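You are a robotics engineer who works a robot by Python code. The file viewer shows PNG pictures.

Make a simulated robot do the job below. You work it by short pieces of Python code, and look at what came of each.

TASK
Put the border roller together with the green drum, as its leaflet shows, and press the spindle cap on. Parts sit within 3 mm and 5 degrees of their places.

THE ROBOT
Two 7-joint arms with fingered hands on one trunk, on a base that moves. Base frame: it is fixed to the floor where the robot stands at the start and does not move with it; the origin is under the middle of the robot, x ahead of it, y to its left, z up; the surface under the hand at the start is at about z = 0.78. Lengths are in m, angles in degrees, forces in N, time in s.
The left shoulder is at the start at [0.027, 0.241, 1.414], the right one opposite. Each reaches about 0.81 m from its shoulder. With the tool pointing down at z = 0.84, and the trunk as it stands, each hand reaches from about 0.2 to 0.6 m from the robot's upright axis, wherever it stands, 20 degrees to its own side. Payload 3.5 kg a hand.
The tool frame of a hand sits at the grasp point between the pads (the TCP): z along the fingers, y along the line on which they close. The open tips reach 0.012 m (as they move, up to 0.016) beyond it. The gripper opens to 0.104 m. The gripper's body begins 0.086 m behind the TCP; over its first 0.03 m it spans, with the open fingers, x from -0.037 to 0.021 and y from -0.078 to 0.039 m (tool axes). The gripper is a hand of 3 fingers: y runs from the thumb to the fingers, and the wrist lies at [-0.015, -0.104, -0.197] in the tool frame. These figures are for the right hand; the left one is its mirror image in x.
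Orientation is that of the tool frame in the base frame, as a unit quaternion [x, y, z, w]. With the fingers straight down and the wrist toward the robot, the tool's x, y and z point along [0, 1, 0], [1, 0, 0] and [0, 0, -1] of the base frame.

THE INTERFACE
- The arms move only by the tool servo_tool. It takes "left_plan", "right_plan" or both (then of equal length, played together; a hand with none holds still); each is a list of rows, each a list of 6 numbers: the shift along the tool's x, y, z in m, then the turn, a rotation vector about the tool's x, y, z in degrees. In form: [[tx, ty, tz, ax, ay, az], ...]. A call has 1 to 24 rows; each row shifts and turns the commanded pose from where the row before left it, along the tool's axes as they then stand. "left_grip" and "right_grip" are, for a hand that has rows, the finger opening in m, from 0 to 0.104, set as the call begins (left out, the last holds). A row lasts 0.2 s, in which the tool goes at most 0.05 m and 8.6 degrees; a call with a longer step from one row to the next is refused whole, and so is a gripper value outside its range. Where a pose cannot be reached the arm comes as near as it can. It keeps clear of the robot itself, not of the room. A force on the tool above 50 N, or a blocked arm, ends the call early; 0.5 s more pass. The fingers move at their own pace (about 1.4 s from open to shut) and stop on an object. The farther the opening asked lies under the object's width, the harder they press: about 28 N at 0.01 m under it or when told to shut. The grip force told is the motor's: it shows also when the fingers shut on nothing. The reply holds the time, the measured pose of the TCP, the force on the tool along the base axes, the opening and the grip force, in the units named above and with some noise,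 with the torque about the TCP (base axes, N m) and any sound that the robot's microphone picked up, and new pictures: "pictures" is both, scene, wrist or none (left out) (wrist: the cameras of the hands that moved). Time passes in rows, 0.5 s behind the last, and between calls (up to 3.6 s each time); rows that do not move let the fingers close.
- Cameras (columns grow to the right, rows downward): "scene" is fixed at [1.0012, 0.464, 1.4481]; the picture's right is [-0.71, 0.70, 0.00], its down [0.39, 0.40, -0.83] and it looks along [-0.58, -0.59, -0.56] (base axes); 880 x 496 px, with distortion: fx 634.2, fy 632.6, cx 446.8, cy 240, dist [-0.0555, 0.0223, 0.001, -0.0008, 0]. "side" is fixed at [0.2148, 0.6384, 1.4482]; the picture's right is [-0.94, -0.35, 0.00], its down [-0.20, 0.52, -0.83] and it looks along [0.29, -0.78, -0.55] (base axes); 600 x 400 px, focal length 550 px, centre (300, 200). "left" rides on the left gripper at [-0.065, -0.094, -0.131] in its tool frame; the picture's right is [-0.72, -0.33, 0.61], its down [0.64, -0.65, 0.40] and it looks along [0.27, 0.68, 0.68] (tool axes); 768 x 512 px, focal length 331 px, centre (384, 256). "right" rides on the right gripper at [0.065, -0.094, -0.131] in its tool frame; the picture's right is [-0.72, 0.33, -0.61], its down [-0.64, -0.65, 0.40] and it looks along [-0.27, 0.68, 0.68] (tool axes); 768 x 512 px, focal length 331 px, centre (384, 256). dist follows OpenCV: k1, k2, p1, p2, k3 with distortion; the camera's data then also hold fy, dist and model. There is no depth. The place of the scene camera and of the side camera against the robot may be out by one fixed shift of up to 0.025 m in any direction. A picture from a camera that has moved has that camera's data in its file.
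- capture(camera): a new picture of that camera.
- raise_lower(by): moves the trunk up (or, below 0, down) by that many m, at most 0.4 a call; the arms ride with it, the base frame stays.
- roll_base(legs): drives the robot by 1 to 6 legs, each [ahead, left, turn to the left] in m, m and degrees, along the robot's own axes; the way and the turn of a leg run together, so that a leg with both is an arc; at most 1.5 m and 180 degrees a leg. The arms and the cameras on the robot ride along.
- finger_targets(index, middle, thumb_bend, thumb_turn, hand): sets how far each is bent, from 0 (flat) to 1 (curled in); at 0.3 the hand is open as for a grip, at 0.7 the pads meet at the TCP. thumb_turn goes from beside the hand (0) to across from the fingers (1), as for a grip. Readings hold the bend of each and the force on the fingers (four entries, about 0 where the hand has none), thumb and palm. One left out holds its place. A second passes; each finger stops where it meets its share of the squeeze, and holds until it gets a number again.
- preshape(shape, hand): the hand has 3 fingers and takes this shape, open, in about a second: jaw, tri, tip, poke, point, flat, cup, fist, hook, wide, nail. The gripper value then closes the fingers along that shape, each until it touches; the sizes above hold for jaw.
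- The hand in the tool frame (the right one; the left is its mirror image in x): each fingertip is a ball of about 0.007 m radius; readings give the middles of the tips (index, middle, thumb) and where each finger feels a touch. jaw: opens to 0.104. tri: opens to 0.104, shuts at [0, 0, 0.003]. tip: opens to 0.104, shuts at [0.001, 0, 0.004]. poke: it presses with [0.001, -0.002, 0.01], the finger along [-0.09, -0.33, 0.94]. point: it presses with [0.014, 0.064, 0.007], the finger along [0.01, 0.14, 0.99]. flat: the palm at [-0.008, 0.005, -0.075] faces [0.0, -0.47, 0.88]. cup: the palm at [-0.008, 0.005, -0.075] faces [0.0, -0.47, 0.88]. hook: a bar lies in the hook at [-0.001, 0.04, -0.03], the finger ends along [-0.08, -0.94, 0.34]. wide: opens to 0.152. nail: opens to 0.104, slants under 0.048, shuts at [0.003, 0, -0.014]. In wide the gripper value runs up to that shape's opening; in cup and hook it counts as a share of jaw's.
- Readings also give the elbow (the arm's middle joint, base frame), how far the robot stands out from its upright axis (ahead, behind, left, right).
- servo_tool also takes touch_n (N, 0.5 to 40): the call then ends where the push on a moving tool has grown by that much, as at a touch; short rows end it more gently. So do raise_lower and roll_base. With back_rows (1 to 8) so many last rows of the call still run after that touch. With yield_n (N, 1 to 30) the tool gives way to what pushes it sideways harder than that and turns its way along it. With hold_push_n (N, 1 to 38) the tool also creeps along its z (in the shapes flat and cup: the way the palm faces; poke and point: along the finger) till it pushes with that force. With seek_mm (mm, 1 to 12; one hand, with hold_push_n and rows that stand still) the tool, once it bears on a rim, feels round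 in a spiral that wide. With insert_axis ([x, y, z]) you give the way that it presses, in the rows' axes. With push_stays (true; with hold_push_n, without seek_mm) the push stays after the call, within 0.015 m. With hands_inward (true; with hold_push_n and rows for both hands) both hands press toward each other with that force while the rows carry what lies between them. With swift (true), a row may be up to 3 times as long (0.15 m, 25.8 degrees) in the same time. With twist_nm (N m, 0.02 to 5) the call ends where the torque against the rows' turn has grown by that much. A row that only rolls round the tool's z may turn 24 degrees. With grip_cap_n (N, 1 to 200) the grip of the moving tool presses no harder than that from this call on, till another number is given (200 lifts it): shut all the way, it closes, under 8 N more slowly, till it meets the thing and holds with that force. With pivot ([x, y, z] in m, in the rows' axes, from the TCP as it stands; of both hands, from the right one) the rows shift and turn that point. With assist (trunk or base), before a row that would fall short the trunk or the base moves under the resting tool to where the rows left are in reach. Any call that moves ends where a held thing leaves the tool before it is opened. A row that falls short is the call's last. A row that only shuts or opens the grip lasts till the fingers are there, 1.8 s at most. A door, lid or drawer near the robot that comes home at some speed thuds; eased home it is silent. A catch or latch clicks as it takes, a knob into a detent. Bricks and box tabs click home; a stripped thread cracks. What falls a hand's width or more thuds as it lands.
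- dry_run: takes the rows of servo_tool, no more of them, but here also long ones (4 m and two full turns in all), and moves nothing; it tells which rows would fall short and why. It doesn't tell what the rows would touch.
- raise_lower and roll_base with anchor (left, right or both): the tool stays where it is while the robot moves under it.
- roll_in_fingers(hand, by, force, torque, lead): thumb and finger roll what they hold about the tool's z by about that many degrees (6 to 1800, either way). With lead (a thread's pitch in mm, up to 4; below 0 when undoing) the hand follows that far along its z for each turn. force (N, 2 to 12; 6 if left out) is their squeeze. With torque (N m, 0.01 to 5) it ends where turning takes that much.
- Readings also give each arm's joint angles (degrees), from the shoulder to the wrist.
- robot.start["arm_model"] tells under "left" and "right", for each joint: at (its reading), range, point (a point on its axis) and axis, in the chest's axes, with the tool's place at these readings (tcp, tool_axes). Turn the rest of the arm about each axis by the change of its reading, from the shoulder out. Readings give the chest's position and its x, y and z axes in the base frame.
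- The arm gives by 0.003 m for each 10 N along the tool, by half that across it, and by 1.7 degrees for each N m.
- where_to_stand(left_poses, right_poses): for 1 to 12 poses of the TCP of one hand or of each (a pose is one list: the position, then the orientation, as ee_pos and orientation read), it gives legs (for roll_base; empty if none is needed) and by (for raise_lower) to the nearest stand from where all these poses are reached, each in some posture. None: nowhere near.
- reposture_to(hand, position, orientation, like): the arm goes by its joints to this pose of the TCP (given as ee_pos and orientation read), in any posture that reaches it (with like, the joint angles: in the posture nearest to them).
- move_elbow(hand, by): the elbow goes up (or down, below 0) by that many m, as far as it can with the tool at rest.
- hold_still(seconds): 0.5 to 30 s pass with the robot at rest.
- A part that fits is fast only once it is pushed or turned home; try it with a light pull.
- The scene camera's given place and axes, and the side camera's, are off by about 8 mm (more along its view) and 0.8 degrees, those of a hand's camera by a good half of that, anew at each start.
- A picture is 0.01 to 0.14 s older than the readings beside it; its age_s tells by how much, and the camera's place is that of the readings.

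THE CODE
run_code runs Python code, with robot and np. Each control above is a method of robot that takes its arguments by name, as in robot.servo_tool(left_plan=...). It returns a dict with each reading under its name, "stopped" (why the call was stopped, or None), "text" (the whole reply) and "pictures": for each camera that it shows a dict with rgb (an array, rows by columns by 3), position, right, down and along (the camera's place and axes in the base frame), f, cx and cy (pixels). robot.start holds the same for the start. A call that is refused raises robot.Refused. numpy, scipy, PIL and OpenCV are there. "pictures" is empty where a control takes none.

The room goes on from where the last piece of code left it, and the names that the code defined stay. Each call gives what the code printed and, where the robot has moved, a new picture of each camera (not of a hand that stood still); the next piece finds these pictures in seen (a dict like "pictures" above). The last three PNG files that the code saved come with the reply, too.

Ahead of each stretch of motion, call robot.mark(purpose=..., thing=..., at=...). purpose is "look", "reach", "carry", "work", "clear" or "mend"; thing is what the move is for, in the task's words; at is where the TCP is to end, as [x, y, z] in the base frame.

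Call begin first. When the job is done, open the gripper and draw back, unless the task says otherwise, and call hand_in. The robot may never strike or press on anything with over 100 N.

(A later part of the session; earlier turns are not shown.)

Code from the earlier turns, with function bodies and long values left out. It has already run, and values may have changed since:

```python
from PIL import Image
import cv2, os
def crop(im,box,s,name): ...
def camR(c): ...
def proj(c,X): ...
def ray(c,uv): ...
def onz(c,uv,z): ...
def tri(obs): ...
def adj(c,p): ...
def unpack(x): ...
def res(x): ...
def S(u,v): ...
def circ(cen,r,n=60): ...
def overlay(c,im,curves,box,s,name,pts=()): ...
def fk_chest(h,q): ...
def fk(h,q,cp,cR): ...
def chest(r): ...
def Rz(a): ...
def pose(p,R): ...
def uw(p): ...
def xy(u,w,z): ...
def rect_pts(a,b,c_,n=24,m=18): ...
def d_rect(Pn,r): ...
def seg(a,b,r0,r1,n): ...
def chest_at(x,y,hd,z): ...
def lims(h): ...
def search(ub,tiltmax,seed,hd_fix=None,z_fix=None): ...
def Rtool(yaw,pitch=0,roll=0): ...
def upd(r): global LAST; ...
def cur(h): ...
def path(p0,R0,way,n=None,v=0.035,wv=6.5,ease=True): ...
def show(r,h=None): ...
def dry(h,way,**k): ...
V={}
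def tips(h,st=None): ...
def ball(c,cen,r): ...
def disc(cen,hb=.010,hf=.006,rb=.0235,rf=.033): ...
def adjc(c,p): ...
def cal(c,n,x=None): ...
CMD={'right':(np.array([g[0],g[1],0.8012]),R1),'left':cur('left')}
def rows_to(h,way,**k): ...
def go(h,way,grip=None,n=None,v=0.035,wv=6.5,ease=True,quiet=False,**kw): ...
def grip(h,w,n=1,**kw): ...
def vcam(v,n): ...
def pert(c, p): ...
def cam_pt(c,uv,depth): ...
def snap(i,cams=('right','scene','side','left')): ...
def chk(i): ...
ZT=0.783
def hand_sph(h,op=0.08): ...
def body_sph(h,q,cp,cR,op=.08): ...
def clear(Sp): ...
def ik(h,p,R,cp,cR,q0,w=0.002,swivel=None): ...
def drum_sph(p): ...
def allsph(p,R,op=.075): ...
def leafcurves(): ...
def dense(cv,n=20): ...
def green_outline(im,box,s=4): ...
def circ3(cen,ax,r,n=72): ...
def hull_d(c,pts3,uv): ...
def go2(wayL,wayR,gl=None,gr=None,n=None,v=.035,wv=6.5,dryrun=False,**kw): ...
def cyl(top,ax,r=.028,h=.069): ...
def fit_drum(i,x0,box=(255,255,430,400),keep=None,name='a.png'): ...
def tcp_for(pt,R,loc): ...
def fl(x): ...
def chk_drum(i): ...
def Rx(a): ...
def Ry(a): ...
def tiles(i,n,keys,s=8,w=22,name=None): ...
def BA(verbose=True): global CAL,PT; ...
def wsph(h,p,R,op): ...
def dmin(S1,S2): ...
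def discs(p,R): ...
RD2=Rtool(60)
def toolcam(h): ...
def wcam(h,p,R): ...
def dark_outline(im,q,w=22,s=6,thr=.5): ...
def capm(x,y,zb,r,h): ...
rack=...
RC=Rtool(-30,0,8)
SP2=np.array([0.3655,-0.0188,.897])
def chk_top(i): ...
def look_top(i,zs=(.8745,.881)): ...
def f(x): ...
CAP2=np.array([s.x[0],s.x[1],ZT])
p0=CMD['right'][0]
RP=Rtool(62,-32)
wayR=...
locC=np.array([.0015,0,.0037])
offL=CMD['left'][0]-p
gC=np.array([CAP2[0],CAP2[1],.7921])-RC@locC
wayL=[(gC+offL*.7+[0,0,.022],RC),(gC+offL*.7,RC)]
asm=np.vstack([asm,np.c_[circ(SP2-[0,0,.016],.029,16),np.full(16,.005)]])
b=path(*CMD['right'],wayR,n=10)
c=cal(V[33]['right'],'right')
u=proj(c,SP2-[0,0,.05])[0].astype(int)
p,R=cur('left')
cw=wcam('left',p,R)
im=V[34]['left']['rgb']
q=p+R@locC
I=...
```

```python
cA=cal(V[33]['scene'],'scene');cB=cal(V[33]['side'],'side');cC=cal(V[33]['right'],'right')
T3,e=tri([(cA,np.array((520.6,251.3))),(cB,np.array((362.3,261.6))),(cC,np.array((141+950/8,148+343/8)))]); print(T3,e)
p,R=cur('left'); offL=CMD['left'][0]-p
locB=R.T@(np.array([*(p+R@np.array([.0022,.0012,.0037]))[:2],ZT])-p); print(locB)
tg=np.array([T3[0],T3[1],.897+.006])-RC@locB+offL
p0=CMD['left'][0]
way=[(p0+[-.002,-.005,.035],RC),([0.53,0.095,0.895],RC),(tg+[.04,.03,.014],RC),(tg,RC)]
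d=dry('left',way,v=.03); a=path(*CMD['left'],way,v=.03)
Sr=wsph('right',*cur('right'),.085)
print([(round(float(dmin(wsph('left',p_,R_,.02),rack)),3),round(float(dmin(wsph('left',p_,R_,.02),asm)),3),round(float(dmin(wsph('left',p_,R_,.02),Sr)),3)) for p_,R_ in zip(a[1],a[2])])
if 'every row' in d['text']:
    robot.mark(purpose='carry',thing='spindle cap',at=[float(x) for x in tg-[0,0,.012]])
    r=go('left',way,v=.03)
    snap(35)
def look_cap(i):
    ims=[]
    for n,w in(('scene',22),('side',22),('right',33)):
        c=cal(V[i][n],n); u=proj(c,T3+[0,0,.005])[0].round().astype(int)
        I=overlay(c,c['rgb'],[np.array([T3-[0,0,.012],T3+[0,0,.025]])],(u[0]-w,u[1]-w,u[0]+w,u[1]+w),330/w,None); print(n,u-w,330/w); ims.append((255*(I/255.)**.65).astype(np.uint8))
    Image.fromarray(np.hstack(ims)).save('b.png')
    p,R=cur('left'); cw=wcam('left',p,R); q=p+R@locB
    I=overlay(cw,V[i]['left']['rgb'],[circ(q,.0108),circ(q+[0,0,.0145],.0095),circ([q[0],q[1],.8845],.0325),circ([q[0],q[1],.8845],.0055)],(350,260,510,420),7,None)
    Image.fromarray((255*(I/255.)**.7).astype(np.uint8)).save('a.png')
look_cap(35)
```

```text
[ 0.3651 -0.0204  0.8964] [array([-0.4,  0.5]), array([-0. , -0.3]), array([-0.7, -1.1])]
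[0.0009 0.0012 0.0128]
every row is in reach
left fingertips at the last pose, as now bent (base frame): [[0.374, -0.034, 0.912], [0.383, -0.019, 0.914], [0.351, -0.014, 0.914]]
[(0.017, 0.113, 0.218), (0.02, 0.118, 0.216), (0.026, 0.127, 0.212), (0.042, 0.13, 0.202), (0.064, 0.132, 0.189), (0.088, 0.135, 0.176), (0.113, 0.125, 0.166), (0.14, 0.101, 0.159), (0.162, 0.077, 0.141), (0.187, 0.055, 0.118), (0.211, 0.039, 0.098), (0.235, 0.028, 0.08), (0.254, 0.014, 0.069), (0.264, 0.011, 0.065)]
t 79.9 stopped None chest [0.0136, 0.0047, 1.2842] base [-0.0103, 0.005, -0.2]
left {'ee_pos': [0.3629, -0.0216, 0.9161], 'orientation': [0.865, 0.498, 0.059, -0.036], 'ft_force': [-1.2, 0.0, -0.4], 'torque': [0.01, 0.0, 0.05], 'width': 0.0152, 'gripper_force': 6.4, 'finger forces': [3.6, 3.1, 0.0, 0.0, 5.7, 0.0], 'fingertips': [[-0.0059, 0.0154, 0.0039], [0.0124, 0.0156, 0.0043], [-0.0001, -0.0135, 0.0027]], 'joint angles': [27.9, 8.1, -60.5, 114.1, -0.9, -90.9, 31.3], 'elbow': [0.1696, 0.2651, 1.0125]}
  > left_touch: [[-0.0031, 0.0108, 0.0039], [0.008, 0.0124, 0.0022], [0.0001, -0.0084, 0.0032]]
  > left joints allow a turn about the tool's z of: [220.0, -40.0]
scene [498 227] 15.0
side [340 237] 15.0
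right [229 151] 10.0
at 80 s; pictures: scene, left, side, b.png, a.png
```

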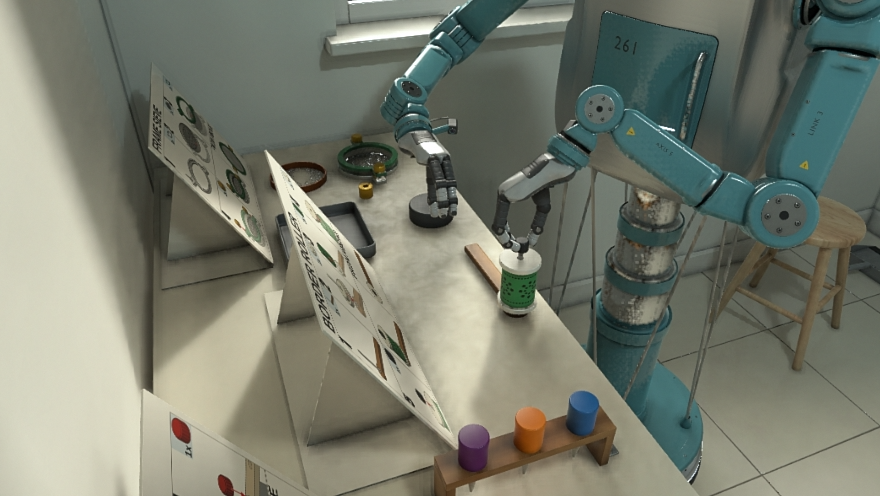

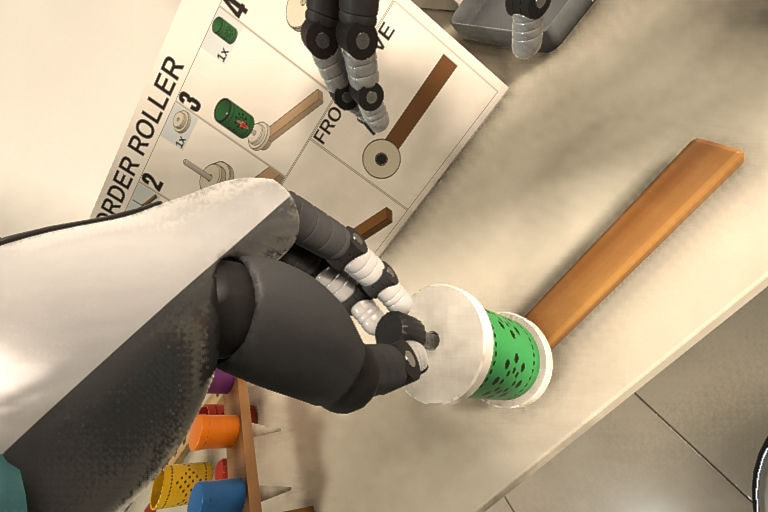

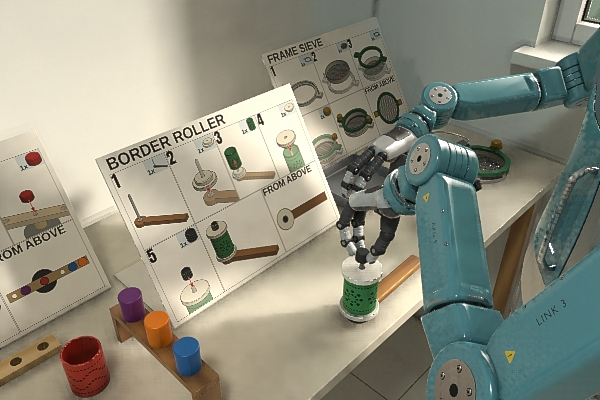

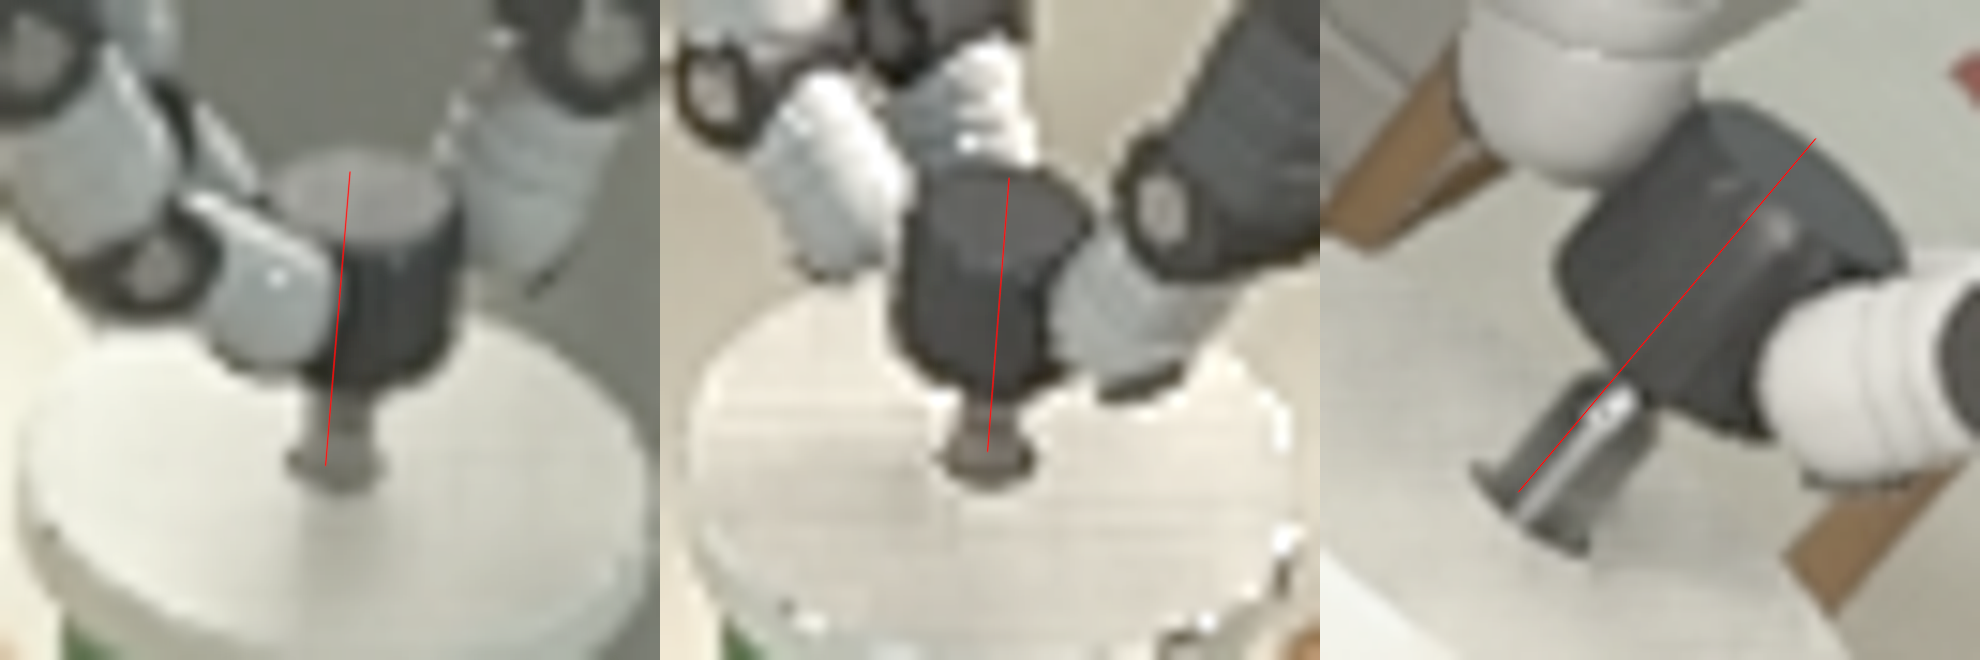

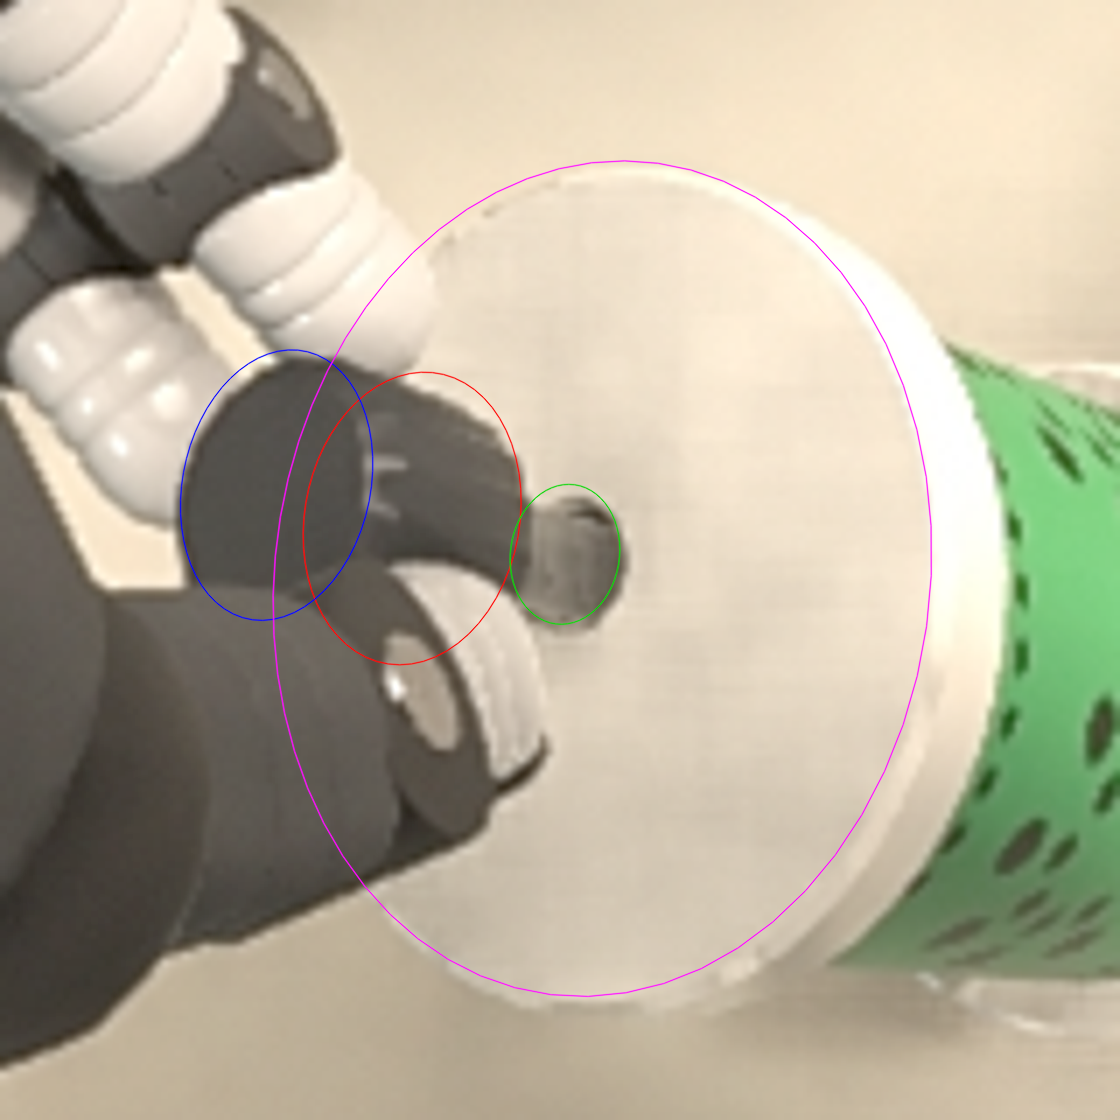

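```python
p0=CMD['left'][0]
r=go('left',[(p0+[-.0004,-.0002,-.019],RC)],n=8,ease=False,touch_n=4)
snap(36); look_cap(36)
```

```text
t 82.1 stopped None chest [0.0136, 0.0047, 1.2843] base [-0.0103, 0.005, -0.2]
left {'ee_pos': [0.3621, -0.0211, 0.8998], 'orientation': [0.865, 0.498, 0.059, -0.036], 'ft_force': [0.2, 0.2, 2.1], 'torque': [-0.02, 0.0, 0.02], 'width': 0.0168, 'gripper_force': 8.4, 'finger forces': [3.8, 3.8, 0.0, 0.0, 6.1, 0.0], 'fingertips': [[-0.0059, 0.0154, 0.0039], [0.0108, 0.016, 0.0045], [0.0009, -0.0137, 0.0018]], 'joint angles': [26.7, 8.7, -61.0, 111.9, -1.8, -87.6, 31.8], 'elbow': [0.165, 0.2661, 1.0092]}
  > left_touch: [[-0.0031, 0.0109, 0.0044], [0.0079, 0.011, 0.0025], [0.0023, -0.0087, 0.003]]
  > left joints allow a turn about the tool's z of: [220.0, -40.0]
scene [498 227] 15.0
side [340 237] 15.0
right [229 151] 10.0
at 82 s; pictures: scene, left, side, b.png, a.png
```

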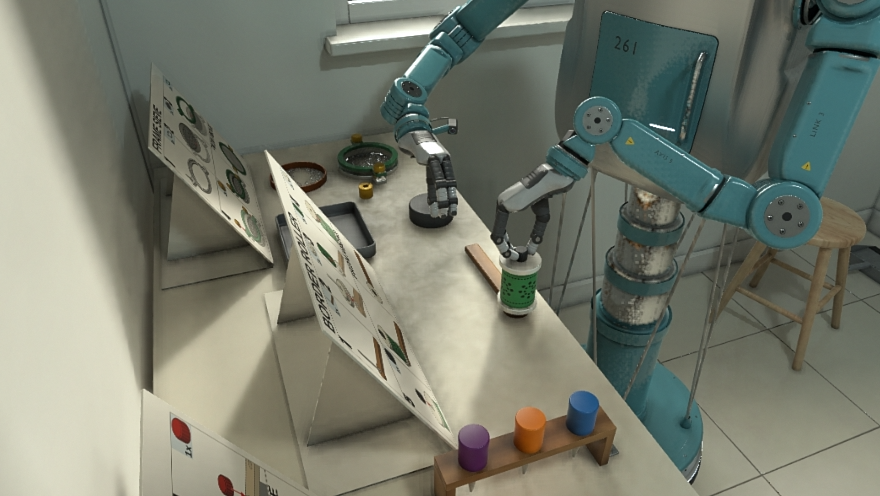

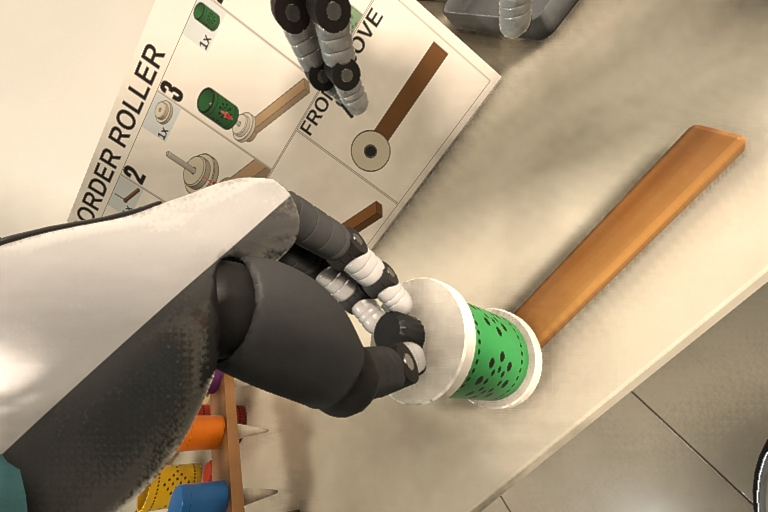

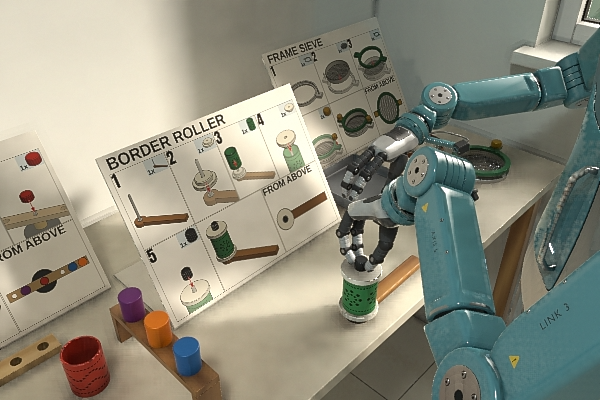

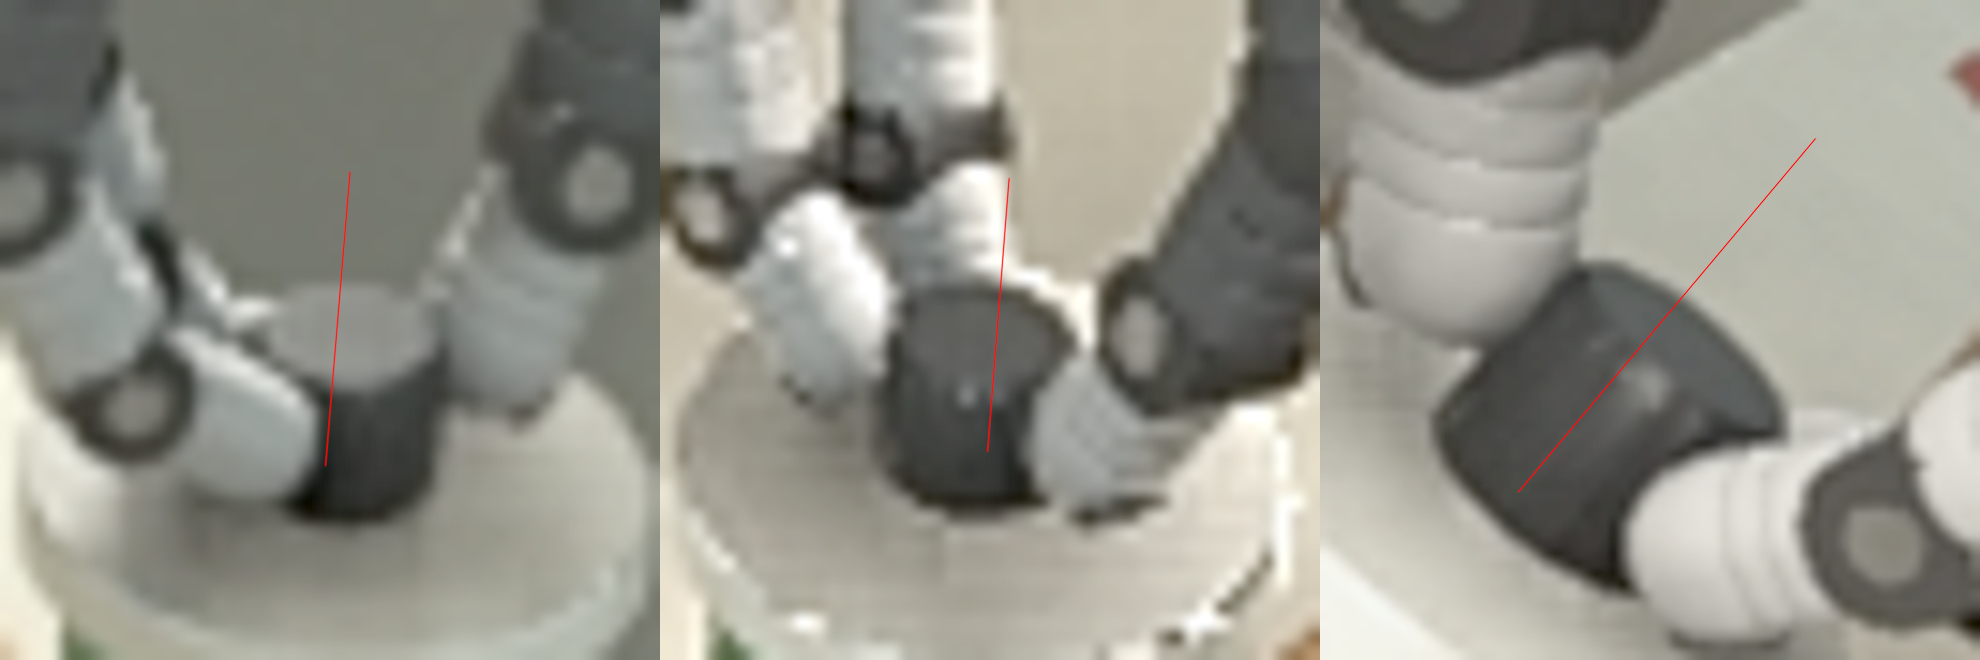

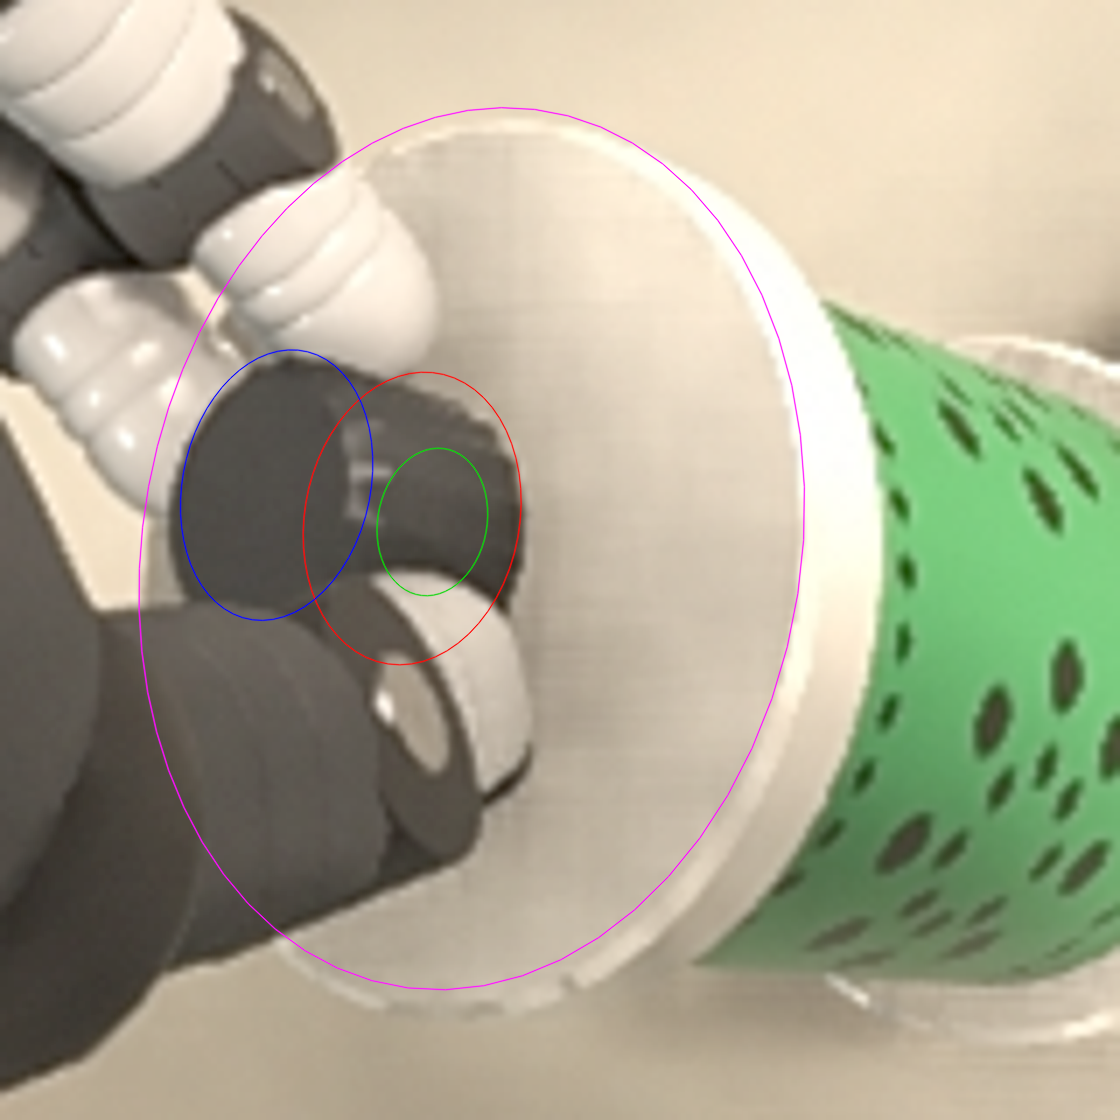

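```python
robot.mark(purpose='work',thing='spindle cap',at=[0.362,-0.021,0.897])
p0=CMD['left'][0]
r=go('left',[(p0+[0,0,-.008],RC)],n=8,ease=False,touch_n=13,grip=0.0,grip_cap_n=25)
snap(37); look_cap(37)
```

```text
t 84.5 stopped stopped in row 8 (left hand): the force on the tool changed by as much as was asked; the commanded pose now lies on the row's line, as far along as the tool got chest [0.0124, 0.0036, 1.2847] base [-0.0103, 0.0049, -0.2]
left {'ee_pos': [0.3632, -0.0221, 0.8986], 'orientation': [0.865, 0.498, 0.059, -0.034], 'ft_force': [-1.2, -0.2, 4.4], 'torque': [-0.03, -0.02, 0.01], 'width': 0.0138, 'gripper_force': 24.9, 'finger forces': [17.0, 12.3, 0.0, 0.1, 23.1, 0.0], 'fingertips': [[-0.0066, 0.0126, 0.0025], [0.0127, 0.0144, 0.0033], [0.0008, -0.0125, 0.0014]], 'joint angles': [26.5, 8.7, -61.0, 111.9, -2.0, -87.2, 31.7], 'elbow': [0.1621, 0.2665, 1.0121]}
  > left_touch: [[-0.0028, 0.0096, 0.0033], [0.0091, 0.0115, 0.0033], [0.0017, -0.0083, 0.0024]]
  > left joints allow a turn about the tool's z of: [220.0, -40.0]
  > heard: snap
  > stopped in row 8 (left hand): the force on the tool changed by as much as was asked; the commanded pose now lies on the row's line, as far along as the tool got
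scene [498 227] 15.0
side [340 237] 15.0
right [229 152] 10.0
at 85 s; pictures: scene, side, b.png, a.png
```

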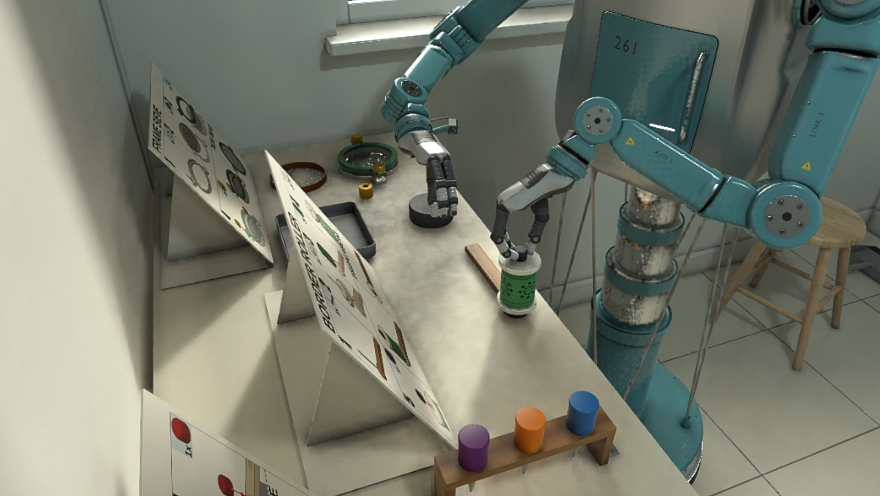

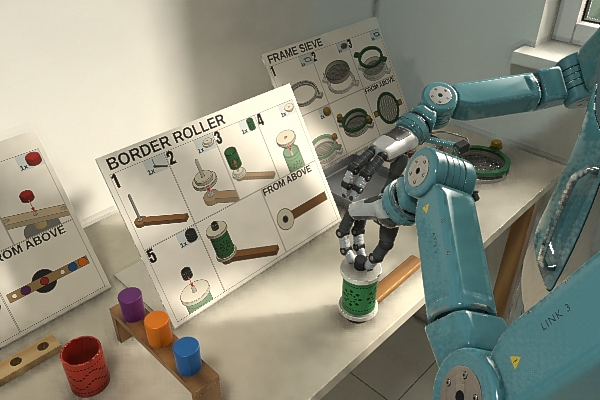

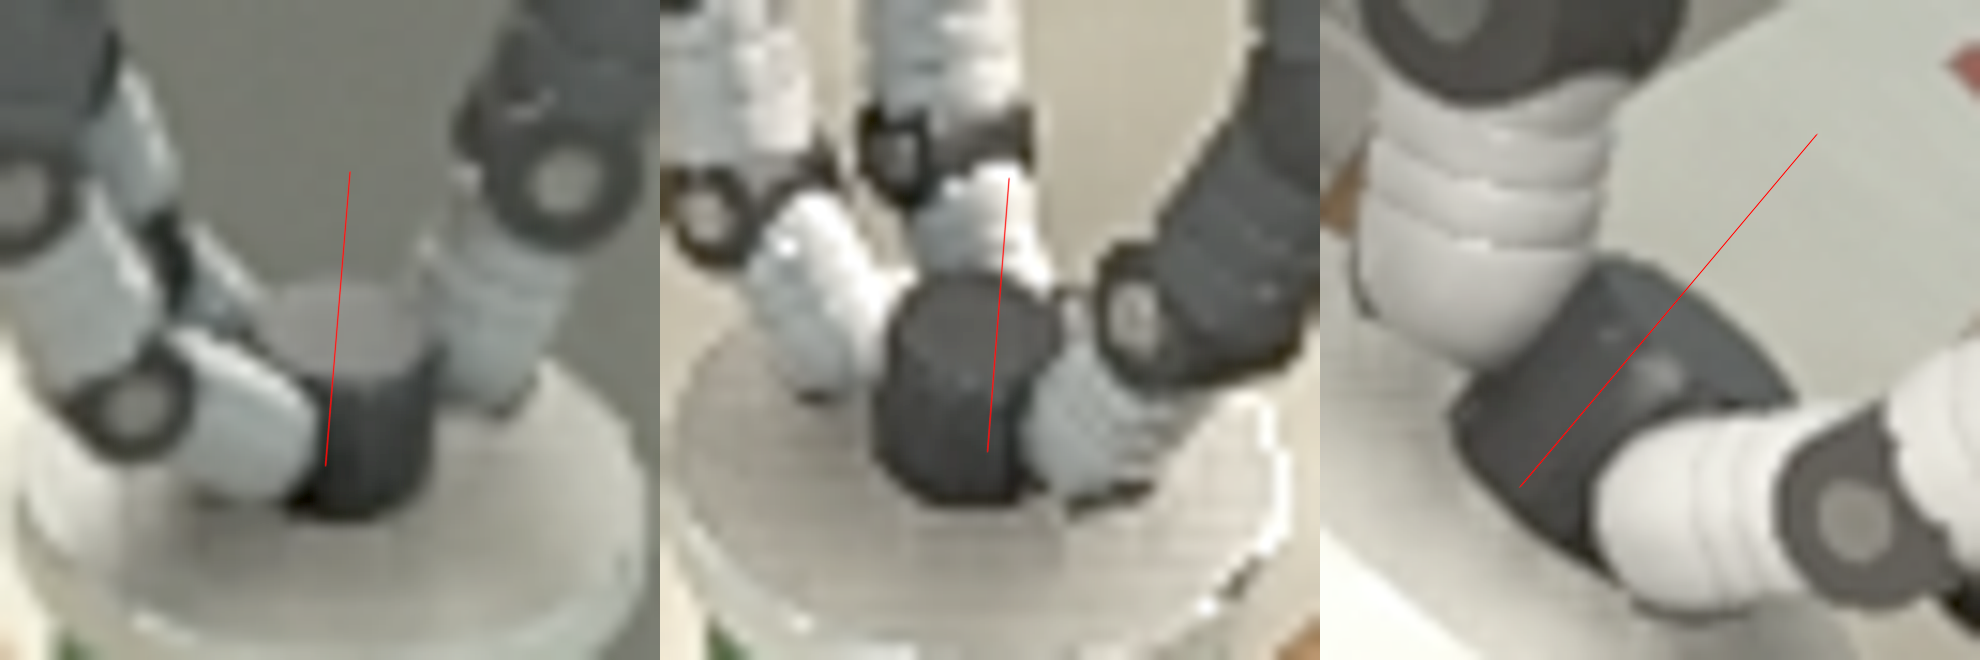

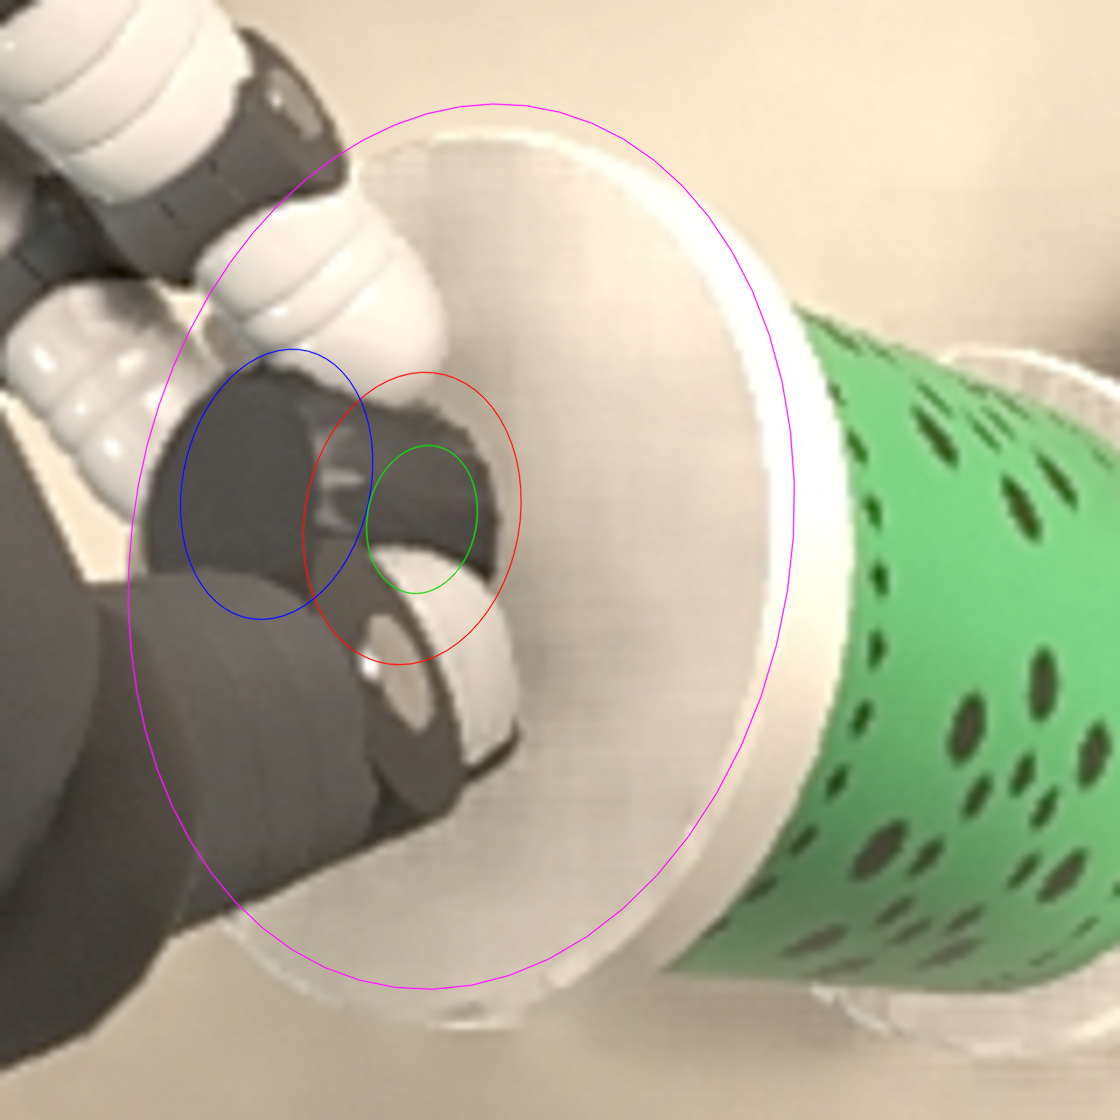

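```python
p0=CMD['left'][0]
r=go('left',[(p0+[0,0,.006],RC)],n=3,ease=False,touch_n=12)
snap(38)
ims=[]
for i in(37,38):
    c=V[i]['right']; ims.append(overlay(c,c['rgb'],[],(130,150,300,330),5.5,None))
Image.fromarray(np.hstack(ims)).save('a.png')
a,b=[V[i]['right']['rgb'].astype(np.float32).mean(2) for i in(37,38)]
for nm,bx_ in(('drum',(175,215,240,285)),('lower flange',(138,245,165,300)),('upper disc',(198,168,230,205)),('cap',(238,175,262,205)),('floor',(20,20,140,140))):
    t=a[bx_[1]:bx_[3],bx_[0]:bx_[2]]; s_=b[bx_[1]-10:bx_[3]+10,bx_[0]-10:bx_[2]+10]
    m=cv2.matchTemplate(cv2.resize(s_,None,fx=4,fy=4),cv2.resize(t,None,fx=4,fy=4),cv2.TM_CCOEFF_NORMED); print(nm,np.array(cv2.minMaxLoc(m)[3])/4-10)
```

```text
t 85.6 stopped None chest [0.0136, 0.0049, 1.2845] base [-0.0103, 0.005, -0.2]
left {'ee_pos': [0.3626, -0.0222, 0.9013], 'orientation': [0.865, 0.497, 0.058, -0.034], 'ft_force': [0.3, -0.3, -1.6], 'torque': [0.02, 0.02, -0.01], 'width': 0.0132, 'gripper_force': 17.5, 'finger forces': [10.4, 8.4, 0.0, 0.0, 13.8, 0.0], 'fingertips': [[-0.0068, 0.0133, 0.003], [0.0118, 0.0152, 0.0039], [-0.0008, -0.0129, 0.003]], 'joint angles': [26.6, 8.7, -60.9, 112.5, -1.9, -88.1, 31.6], 'elbow': [0.1629, 0.2669, 1.0074]}
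  > left_touch: [[-0.0046, 0.0097, 0.0034], [0.0092, 0.0116, 0.0047], [0.0006, -0.0078, 0.0031]]
  > left joints allow a turn about the tool's z of: [220.0, -40.0]
drum [ 1.25 -1.75]
lower flange [-0.5 -3. ]
upper disc [-0.5 -3. ]
cap [ 0.75 -2.75]
floor [0.25 0.  ]
at 86 s; pictures: scene, left, side, a.png
```

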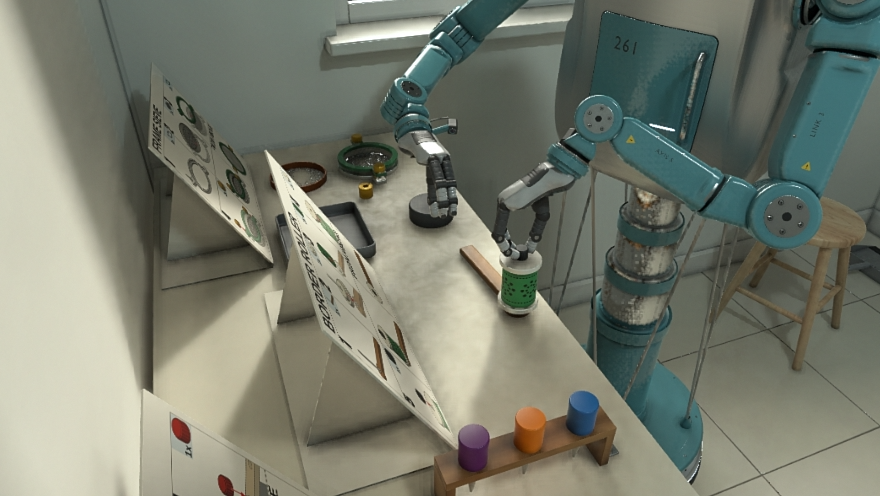

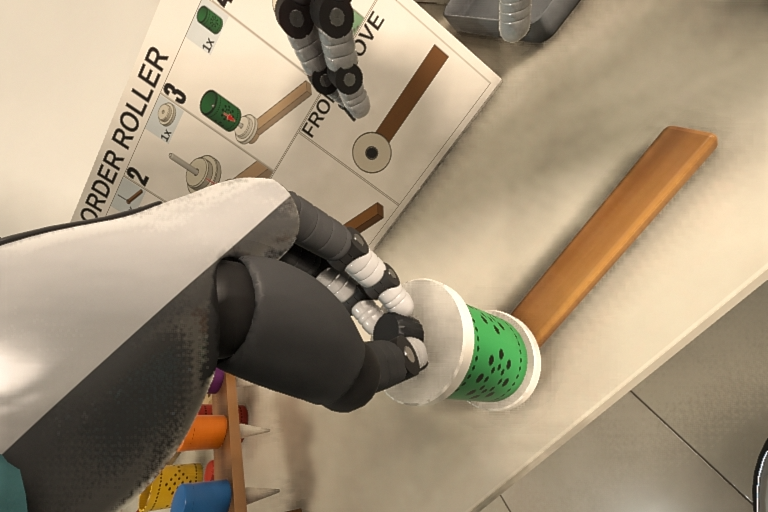

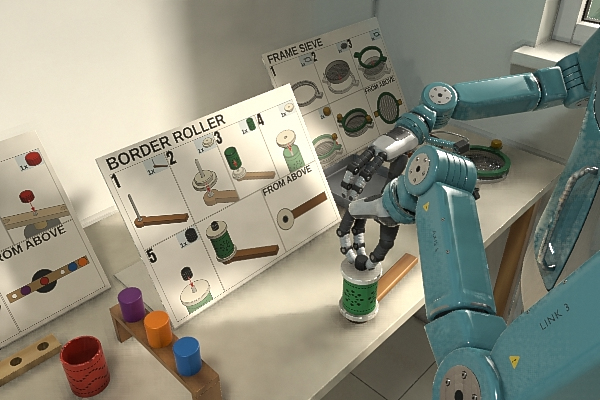

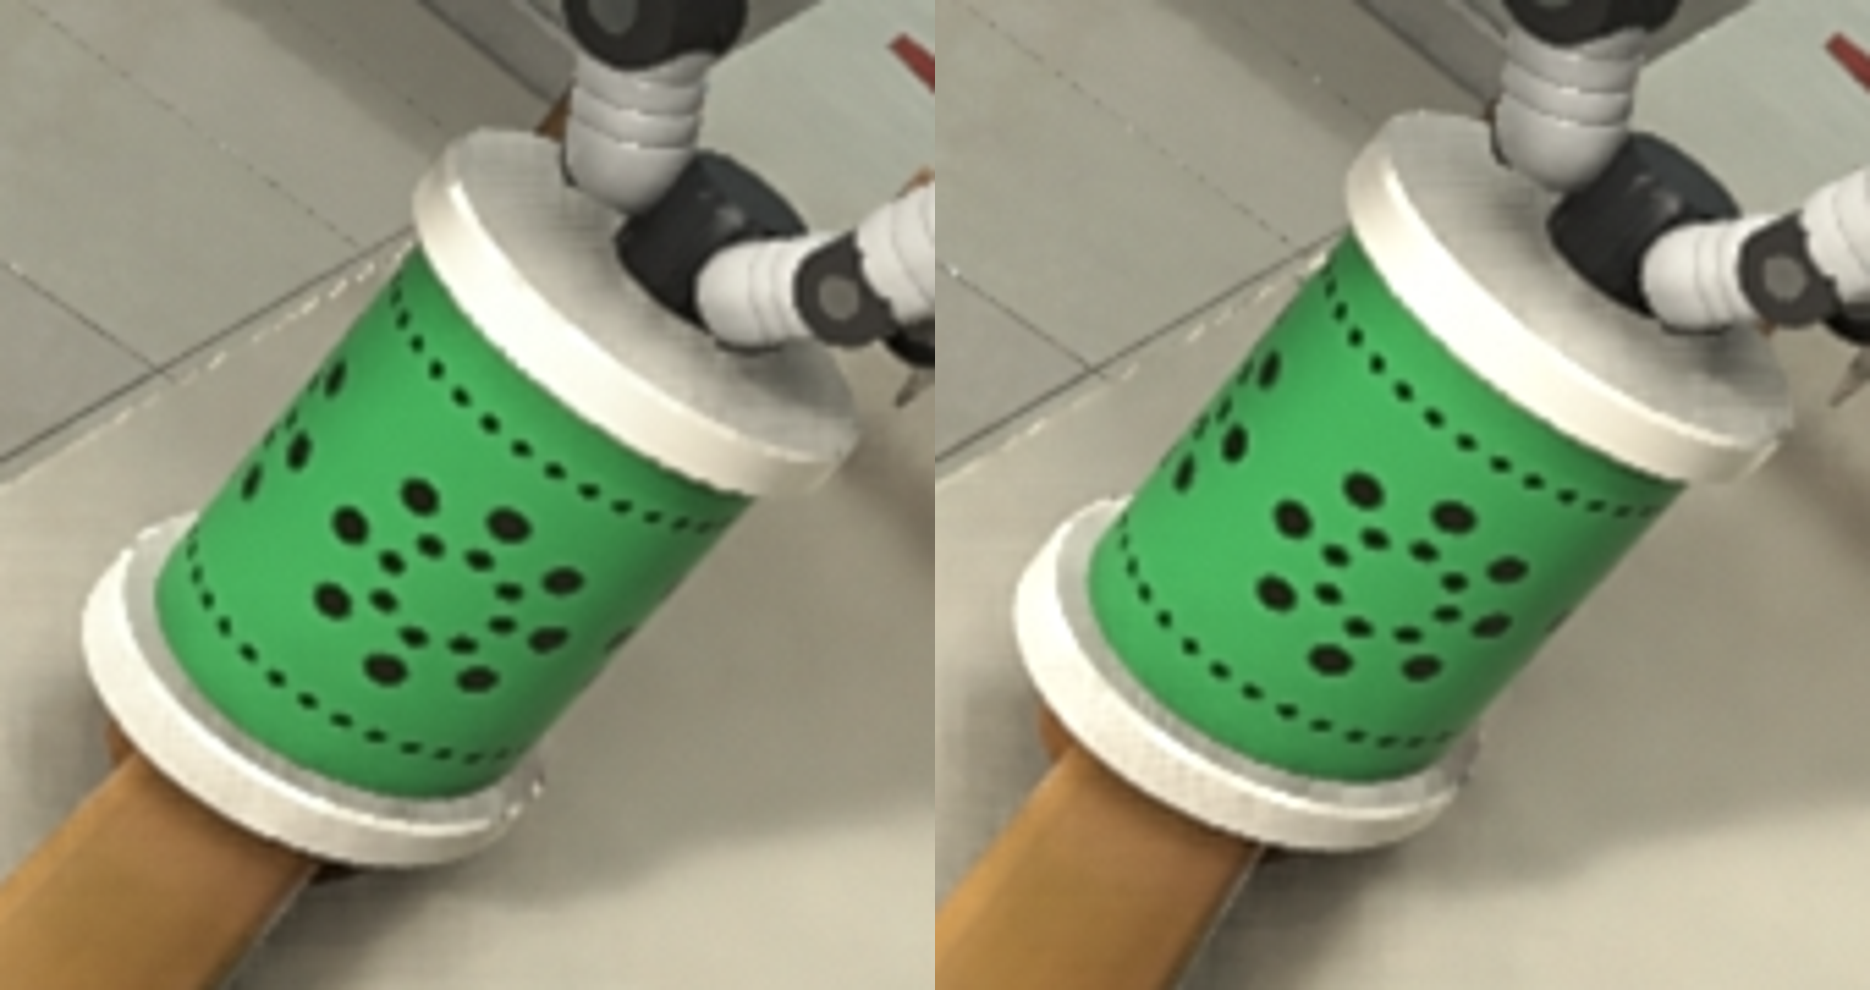

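```python
p0=CMD['left'][0]
r=go('left',[(p0+[0,0,-.004],RC)],n=3,ease=False,touch_n=3)
robot.mark(purpose='clear',thing='spindle cap',at=[0.40,0.16,1.0])
r=grip('left',0.05)
p0=CMD['left'][0]
way=[(p0+[0,0,.035],RC),(p0+[.01,.05,.075],RC),([0.41,0.15,1.0],Rtool(-25,0,4))]
d=dry('left',way)
if 'every row' in d['text']: r=go('left',way,grip=0.085)
snap(39)
```

```text
t 86.6 stopped None chest [0.0135, 0.0048, 1.2846] base [-0.0103, 0.005, -0.2]
left {'ee_pos': [0.3622, -0.0216, 0.8997], 'orientation': [0.865, 0.497, 0.059, -0.034], 'ft_force': [0.5, 0.4, 2.5], 'torque': [0.02, -0.03, 0.0], 'width': 0.0133, 'gripper_force': 17.5, 'finger forces': [10.4, 8.7, 0.0, 0.0, 14.4, 0.1], 'fingertips': [[-0.0068, 0.0133, 0.003], [0.0118, 0.0152, 0.0039], [-0.0008, -0.0129, 0.003]], 'joint angles': [26.5, 8.7, -60.9, 112.1, -2.0, -87.5, 31.6], 'elbow': [0.1634, 0.2645, 1.0076]}
  > left_touch: [[-0.0032, 0.0099, 0.0034], [0.0092, 0.0125, 0.0045], [0.0011, -0.0082, 0.003]]
  > left joints allow a turn about the tool's z of: [220.0, -40.0]
t 88.2 stopped None chest [0.0135, 0.0049, 1.2845] base [-0.0103, 0.005, -0.2]
left {'ee_pos': [0.3627, -0.023, 0.8996], 'orientation': [0.865, 0.498, 0.059, -0.034], 'ft_force': [0.4, -0.2, -0.2], 'torque': [0.02, 0.0, -0.02], 'width': 0.049, 'gripper_force': 0.0, 'finger forces': [0.1, 0.0, 0.0, 0.0, 0.0, 0.0], 'fingertips': [[-0.0062, 0.0321, 0.004], [0.0117, 0.0312, 0.0044], [0.0, -0.0329, 0.0024]], 'joint angles': [26.5, 8.7, -60.9, 112.0, -2.0, -87.4, 31.6], 'elbow': [0.1634, 0.2645, 1.0076]}
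  > left joints allow a turn about the tool's z of: [220.0, -40.0]
every row is in reach
left fingertips at the last pose, as now bent (base frame): [[0.437, 0.131, 0.994], [0.444, 0.147, 0.995], [0.381, 0.164, 0.995]]
t 90.2 stopped None chest [0.0134, 0.005, 1.2848] base [-0.0103, 0.005, -0.2]
left {'ee_pos': [0.4087, 0.1491, 0.9982], 'orientation': [0.844, 0.535, 0.028, -0.019], 'ft_force': [-0.8, 0.1, -0.4], 'torque': [0.0, 0.01, 0.03], 'width': 0.085, 'gripper_force': 0.1, 'finger forces': [0.1, 0.0, 0.0, 0.0, 0.0, 0.0], 'fingertips': [[-0.006, 0.0489, 0.004], [0.0112, 0.0492, 0.0032], [-0.0007, -0.051, 0.0033]], 'joint angles': [29.7, 31.6, -33.7, 130.0, 28.4, -93.6, 24.3], 'elbow': [0.1723, 0.3887, 1.0538]}
  > left joints allow a turn about the tool's z of: [220.0, -40.0]
at 90 s; pictures: scene, left, side
```

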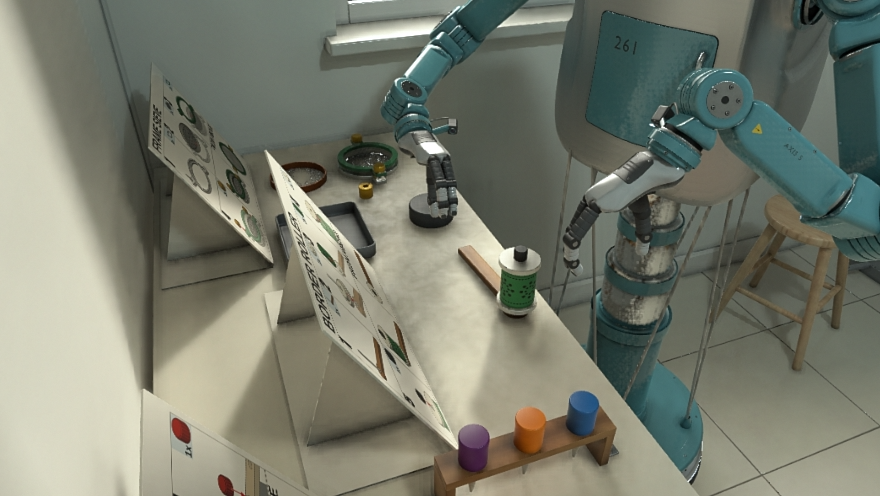

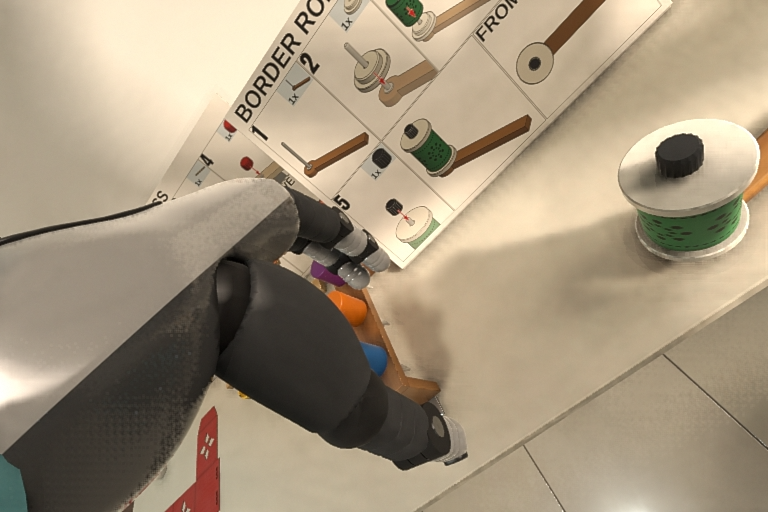

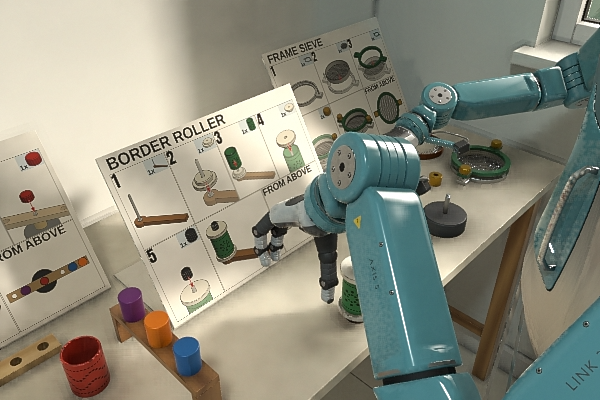

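```python
c=cal(V[39]['right'],'right'); overlay(c,c['rgb'],[],(130,150,300,320),8,'a.png')
# heights along the near generator, from the side view of the right hand camera
axp=np.array([T3[0],T3[1],0]); dh=c['position']-axp; dh[2]=0; dh/=np.linalg.norm(dh)
im=c['rgb'].astype(np.float32)
def prof(rad,zs):
    q=proj(c,np.array([axp+dh*rad+[0,0,z] for z in zs]))-.5
    return np.array([cv2.getRectSubPix(im,(1,1),(float(u),float(v)))[0,0] for u,v in q])
zs=np.arange(.79,.91,.0005); pr=prof(.028,zs); g=(pr[:,1]-pr[:,0])>35
print('green visible from z',zs[g].min(),'to',zs[g].max(),'; hidden under the flange about',.0055*(c['position'][2]-.876)/(np.linalg.norm((c['position']-axp)[:2])-.03))
pr=prof(.0108,zs); k=(pr.sum(1)<330)&(zs>.875); print('cap from z',zs[k].min(),'to',zs[k].max())
Image.fromarray(np.vstack([V[0]['scene']['rgb'],V[39]['scene']['rgb']])).save('b.png')
```

```text
green visible from z 0.8064999999999982 to 0.8729999999999909 ; hidden under the flange about 0.002521857685230943
cap from z 0.8859999999999895 to 0.9089999999999869
at 90 s; pictures: a.png, b.png
```

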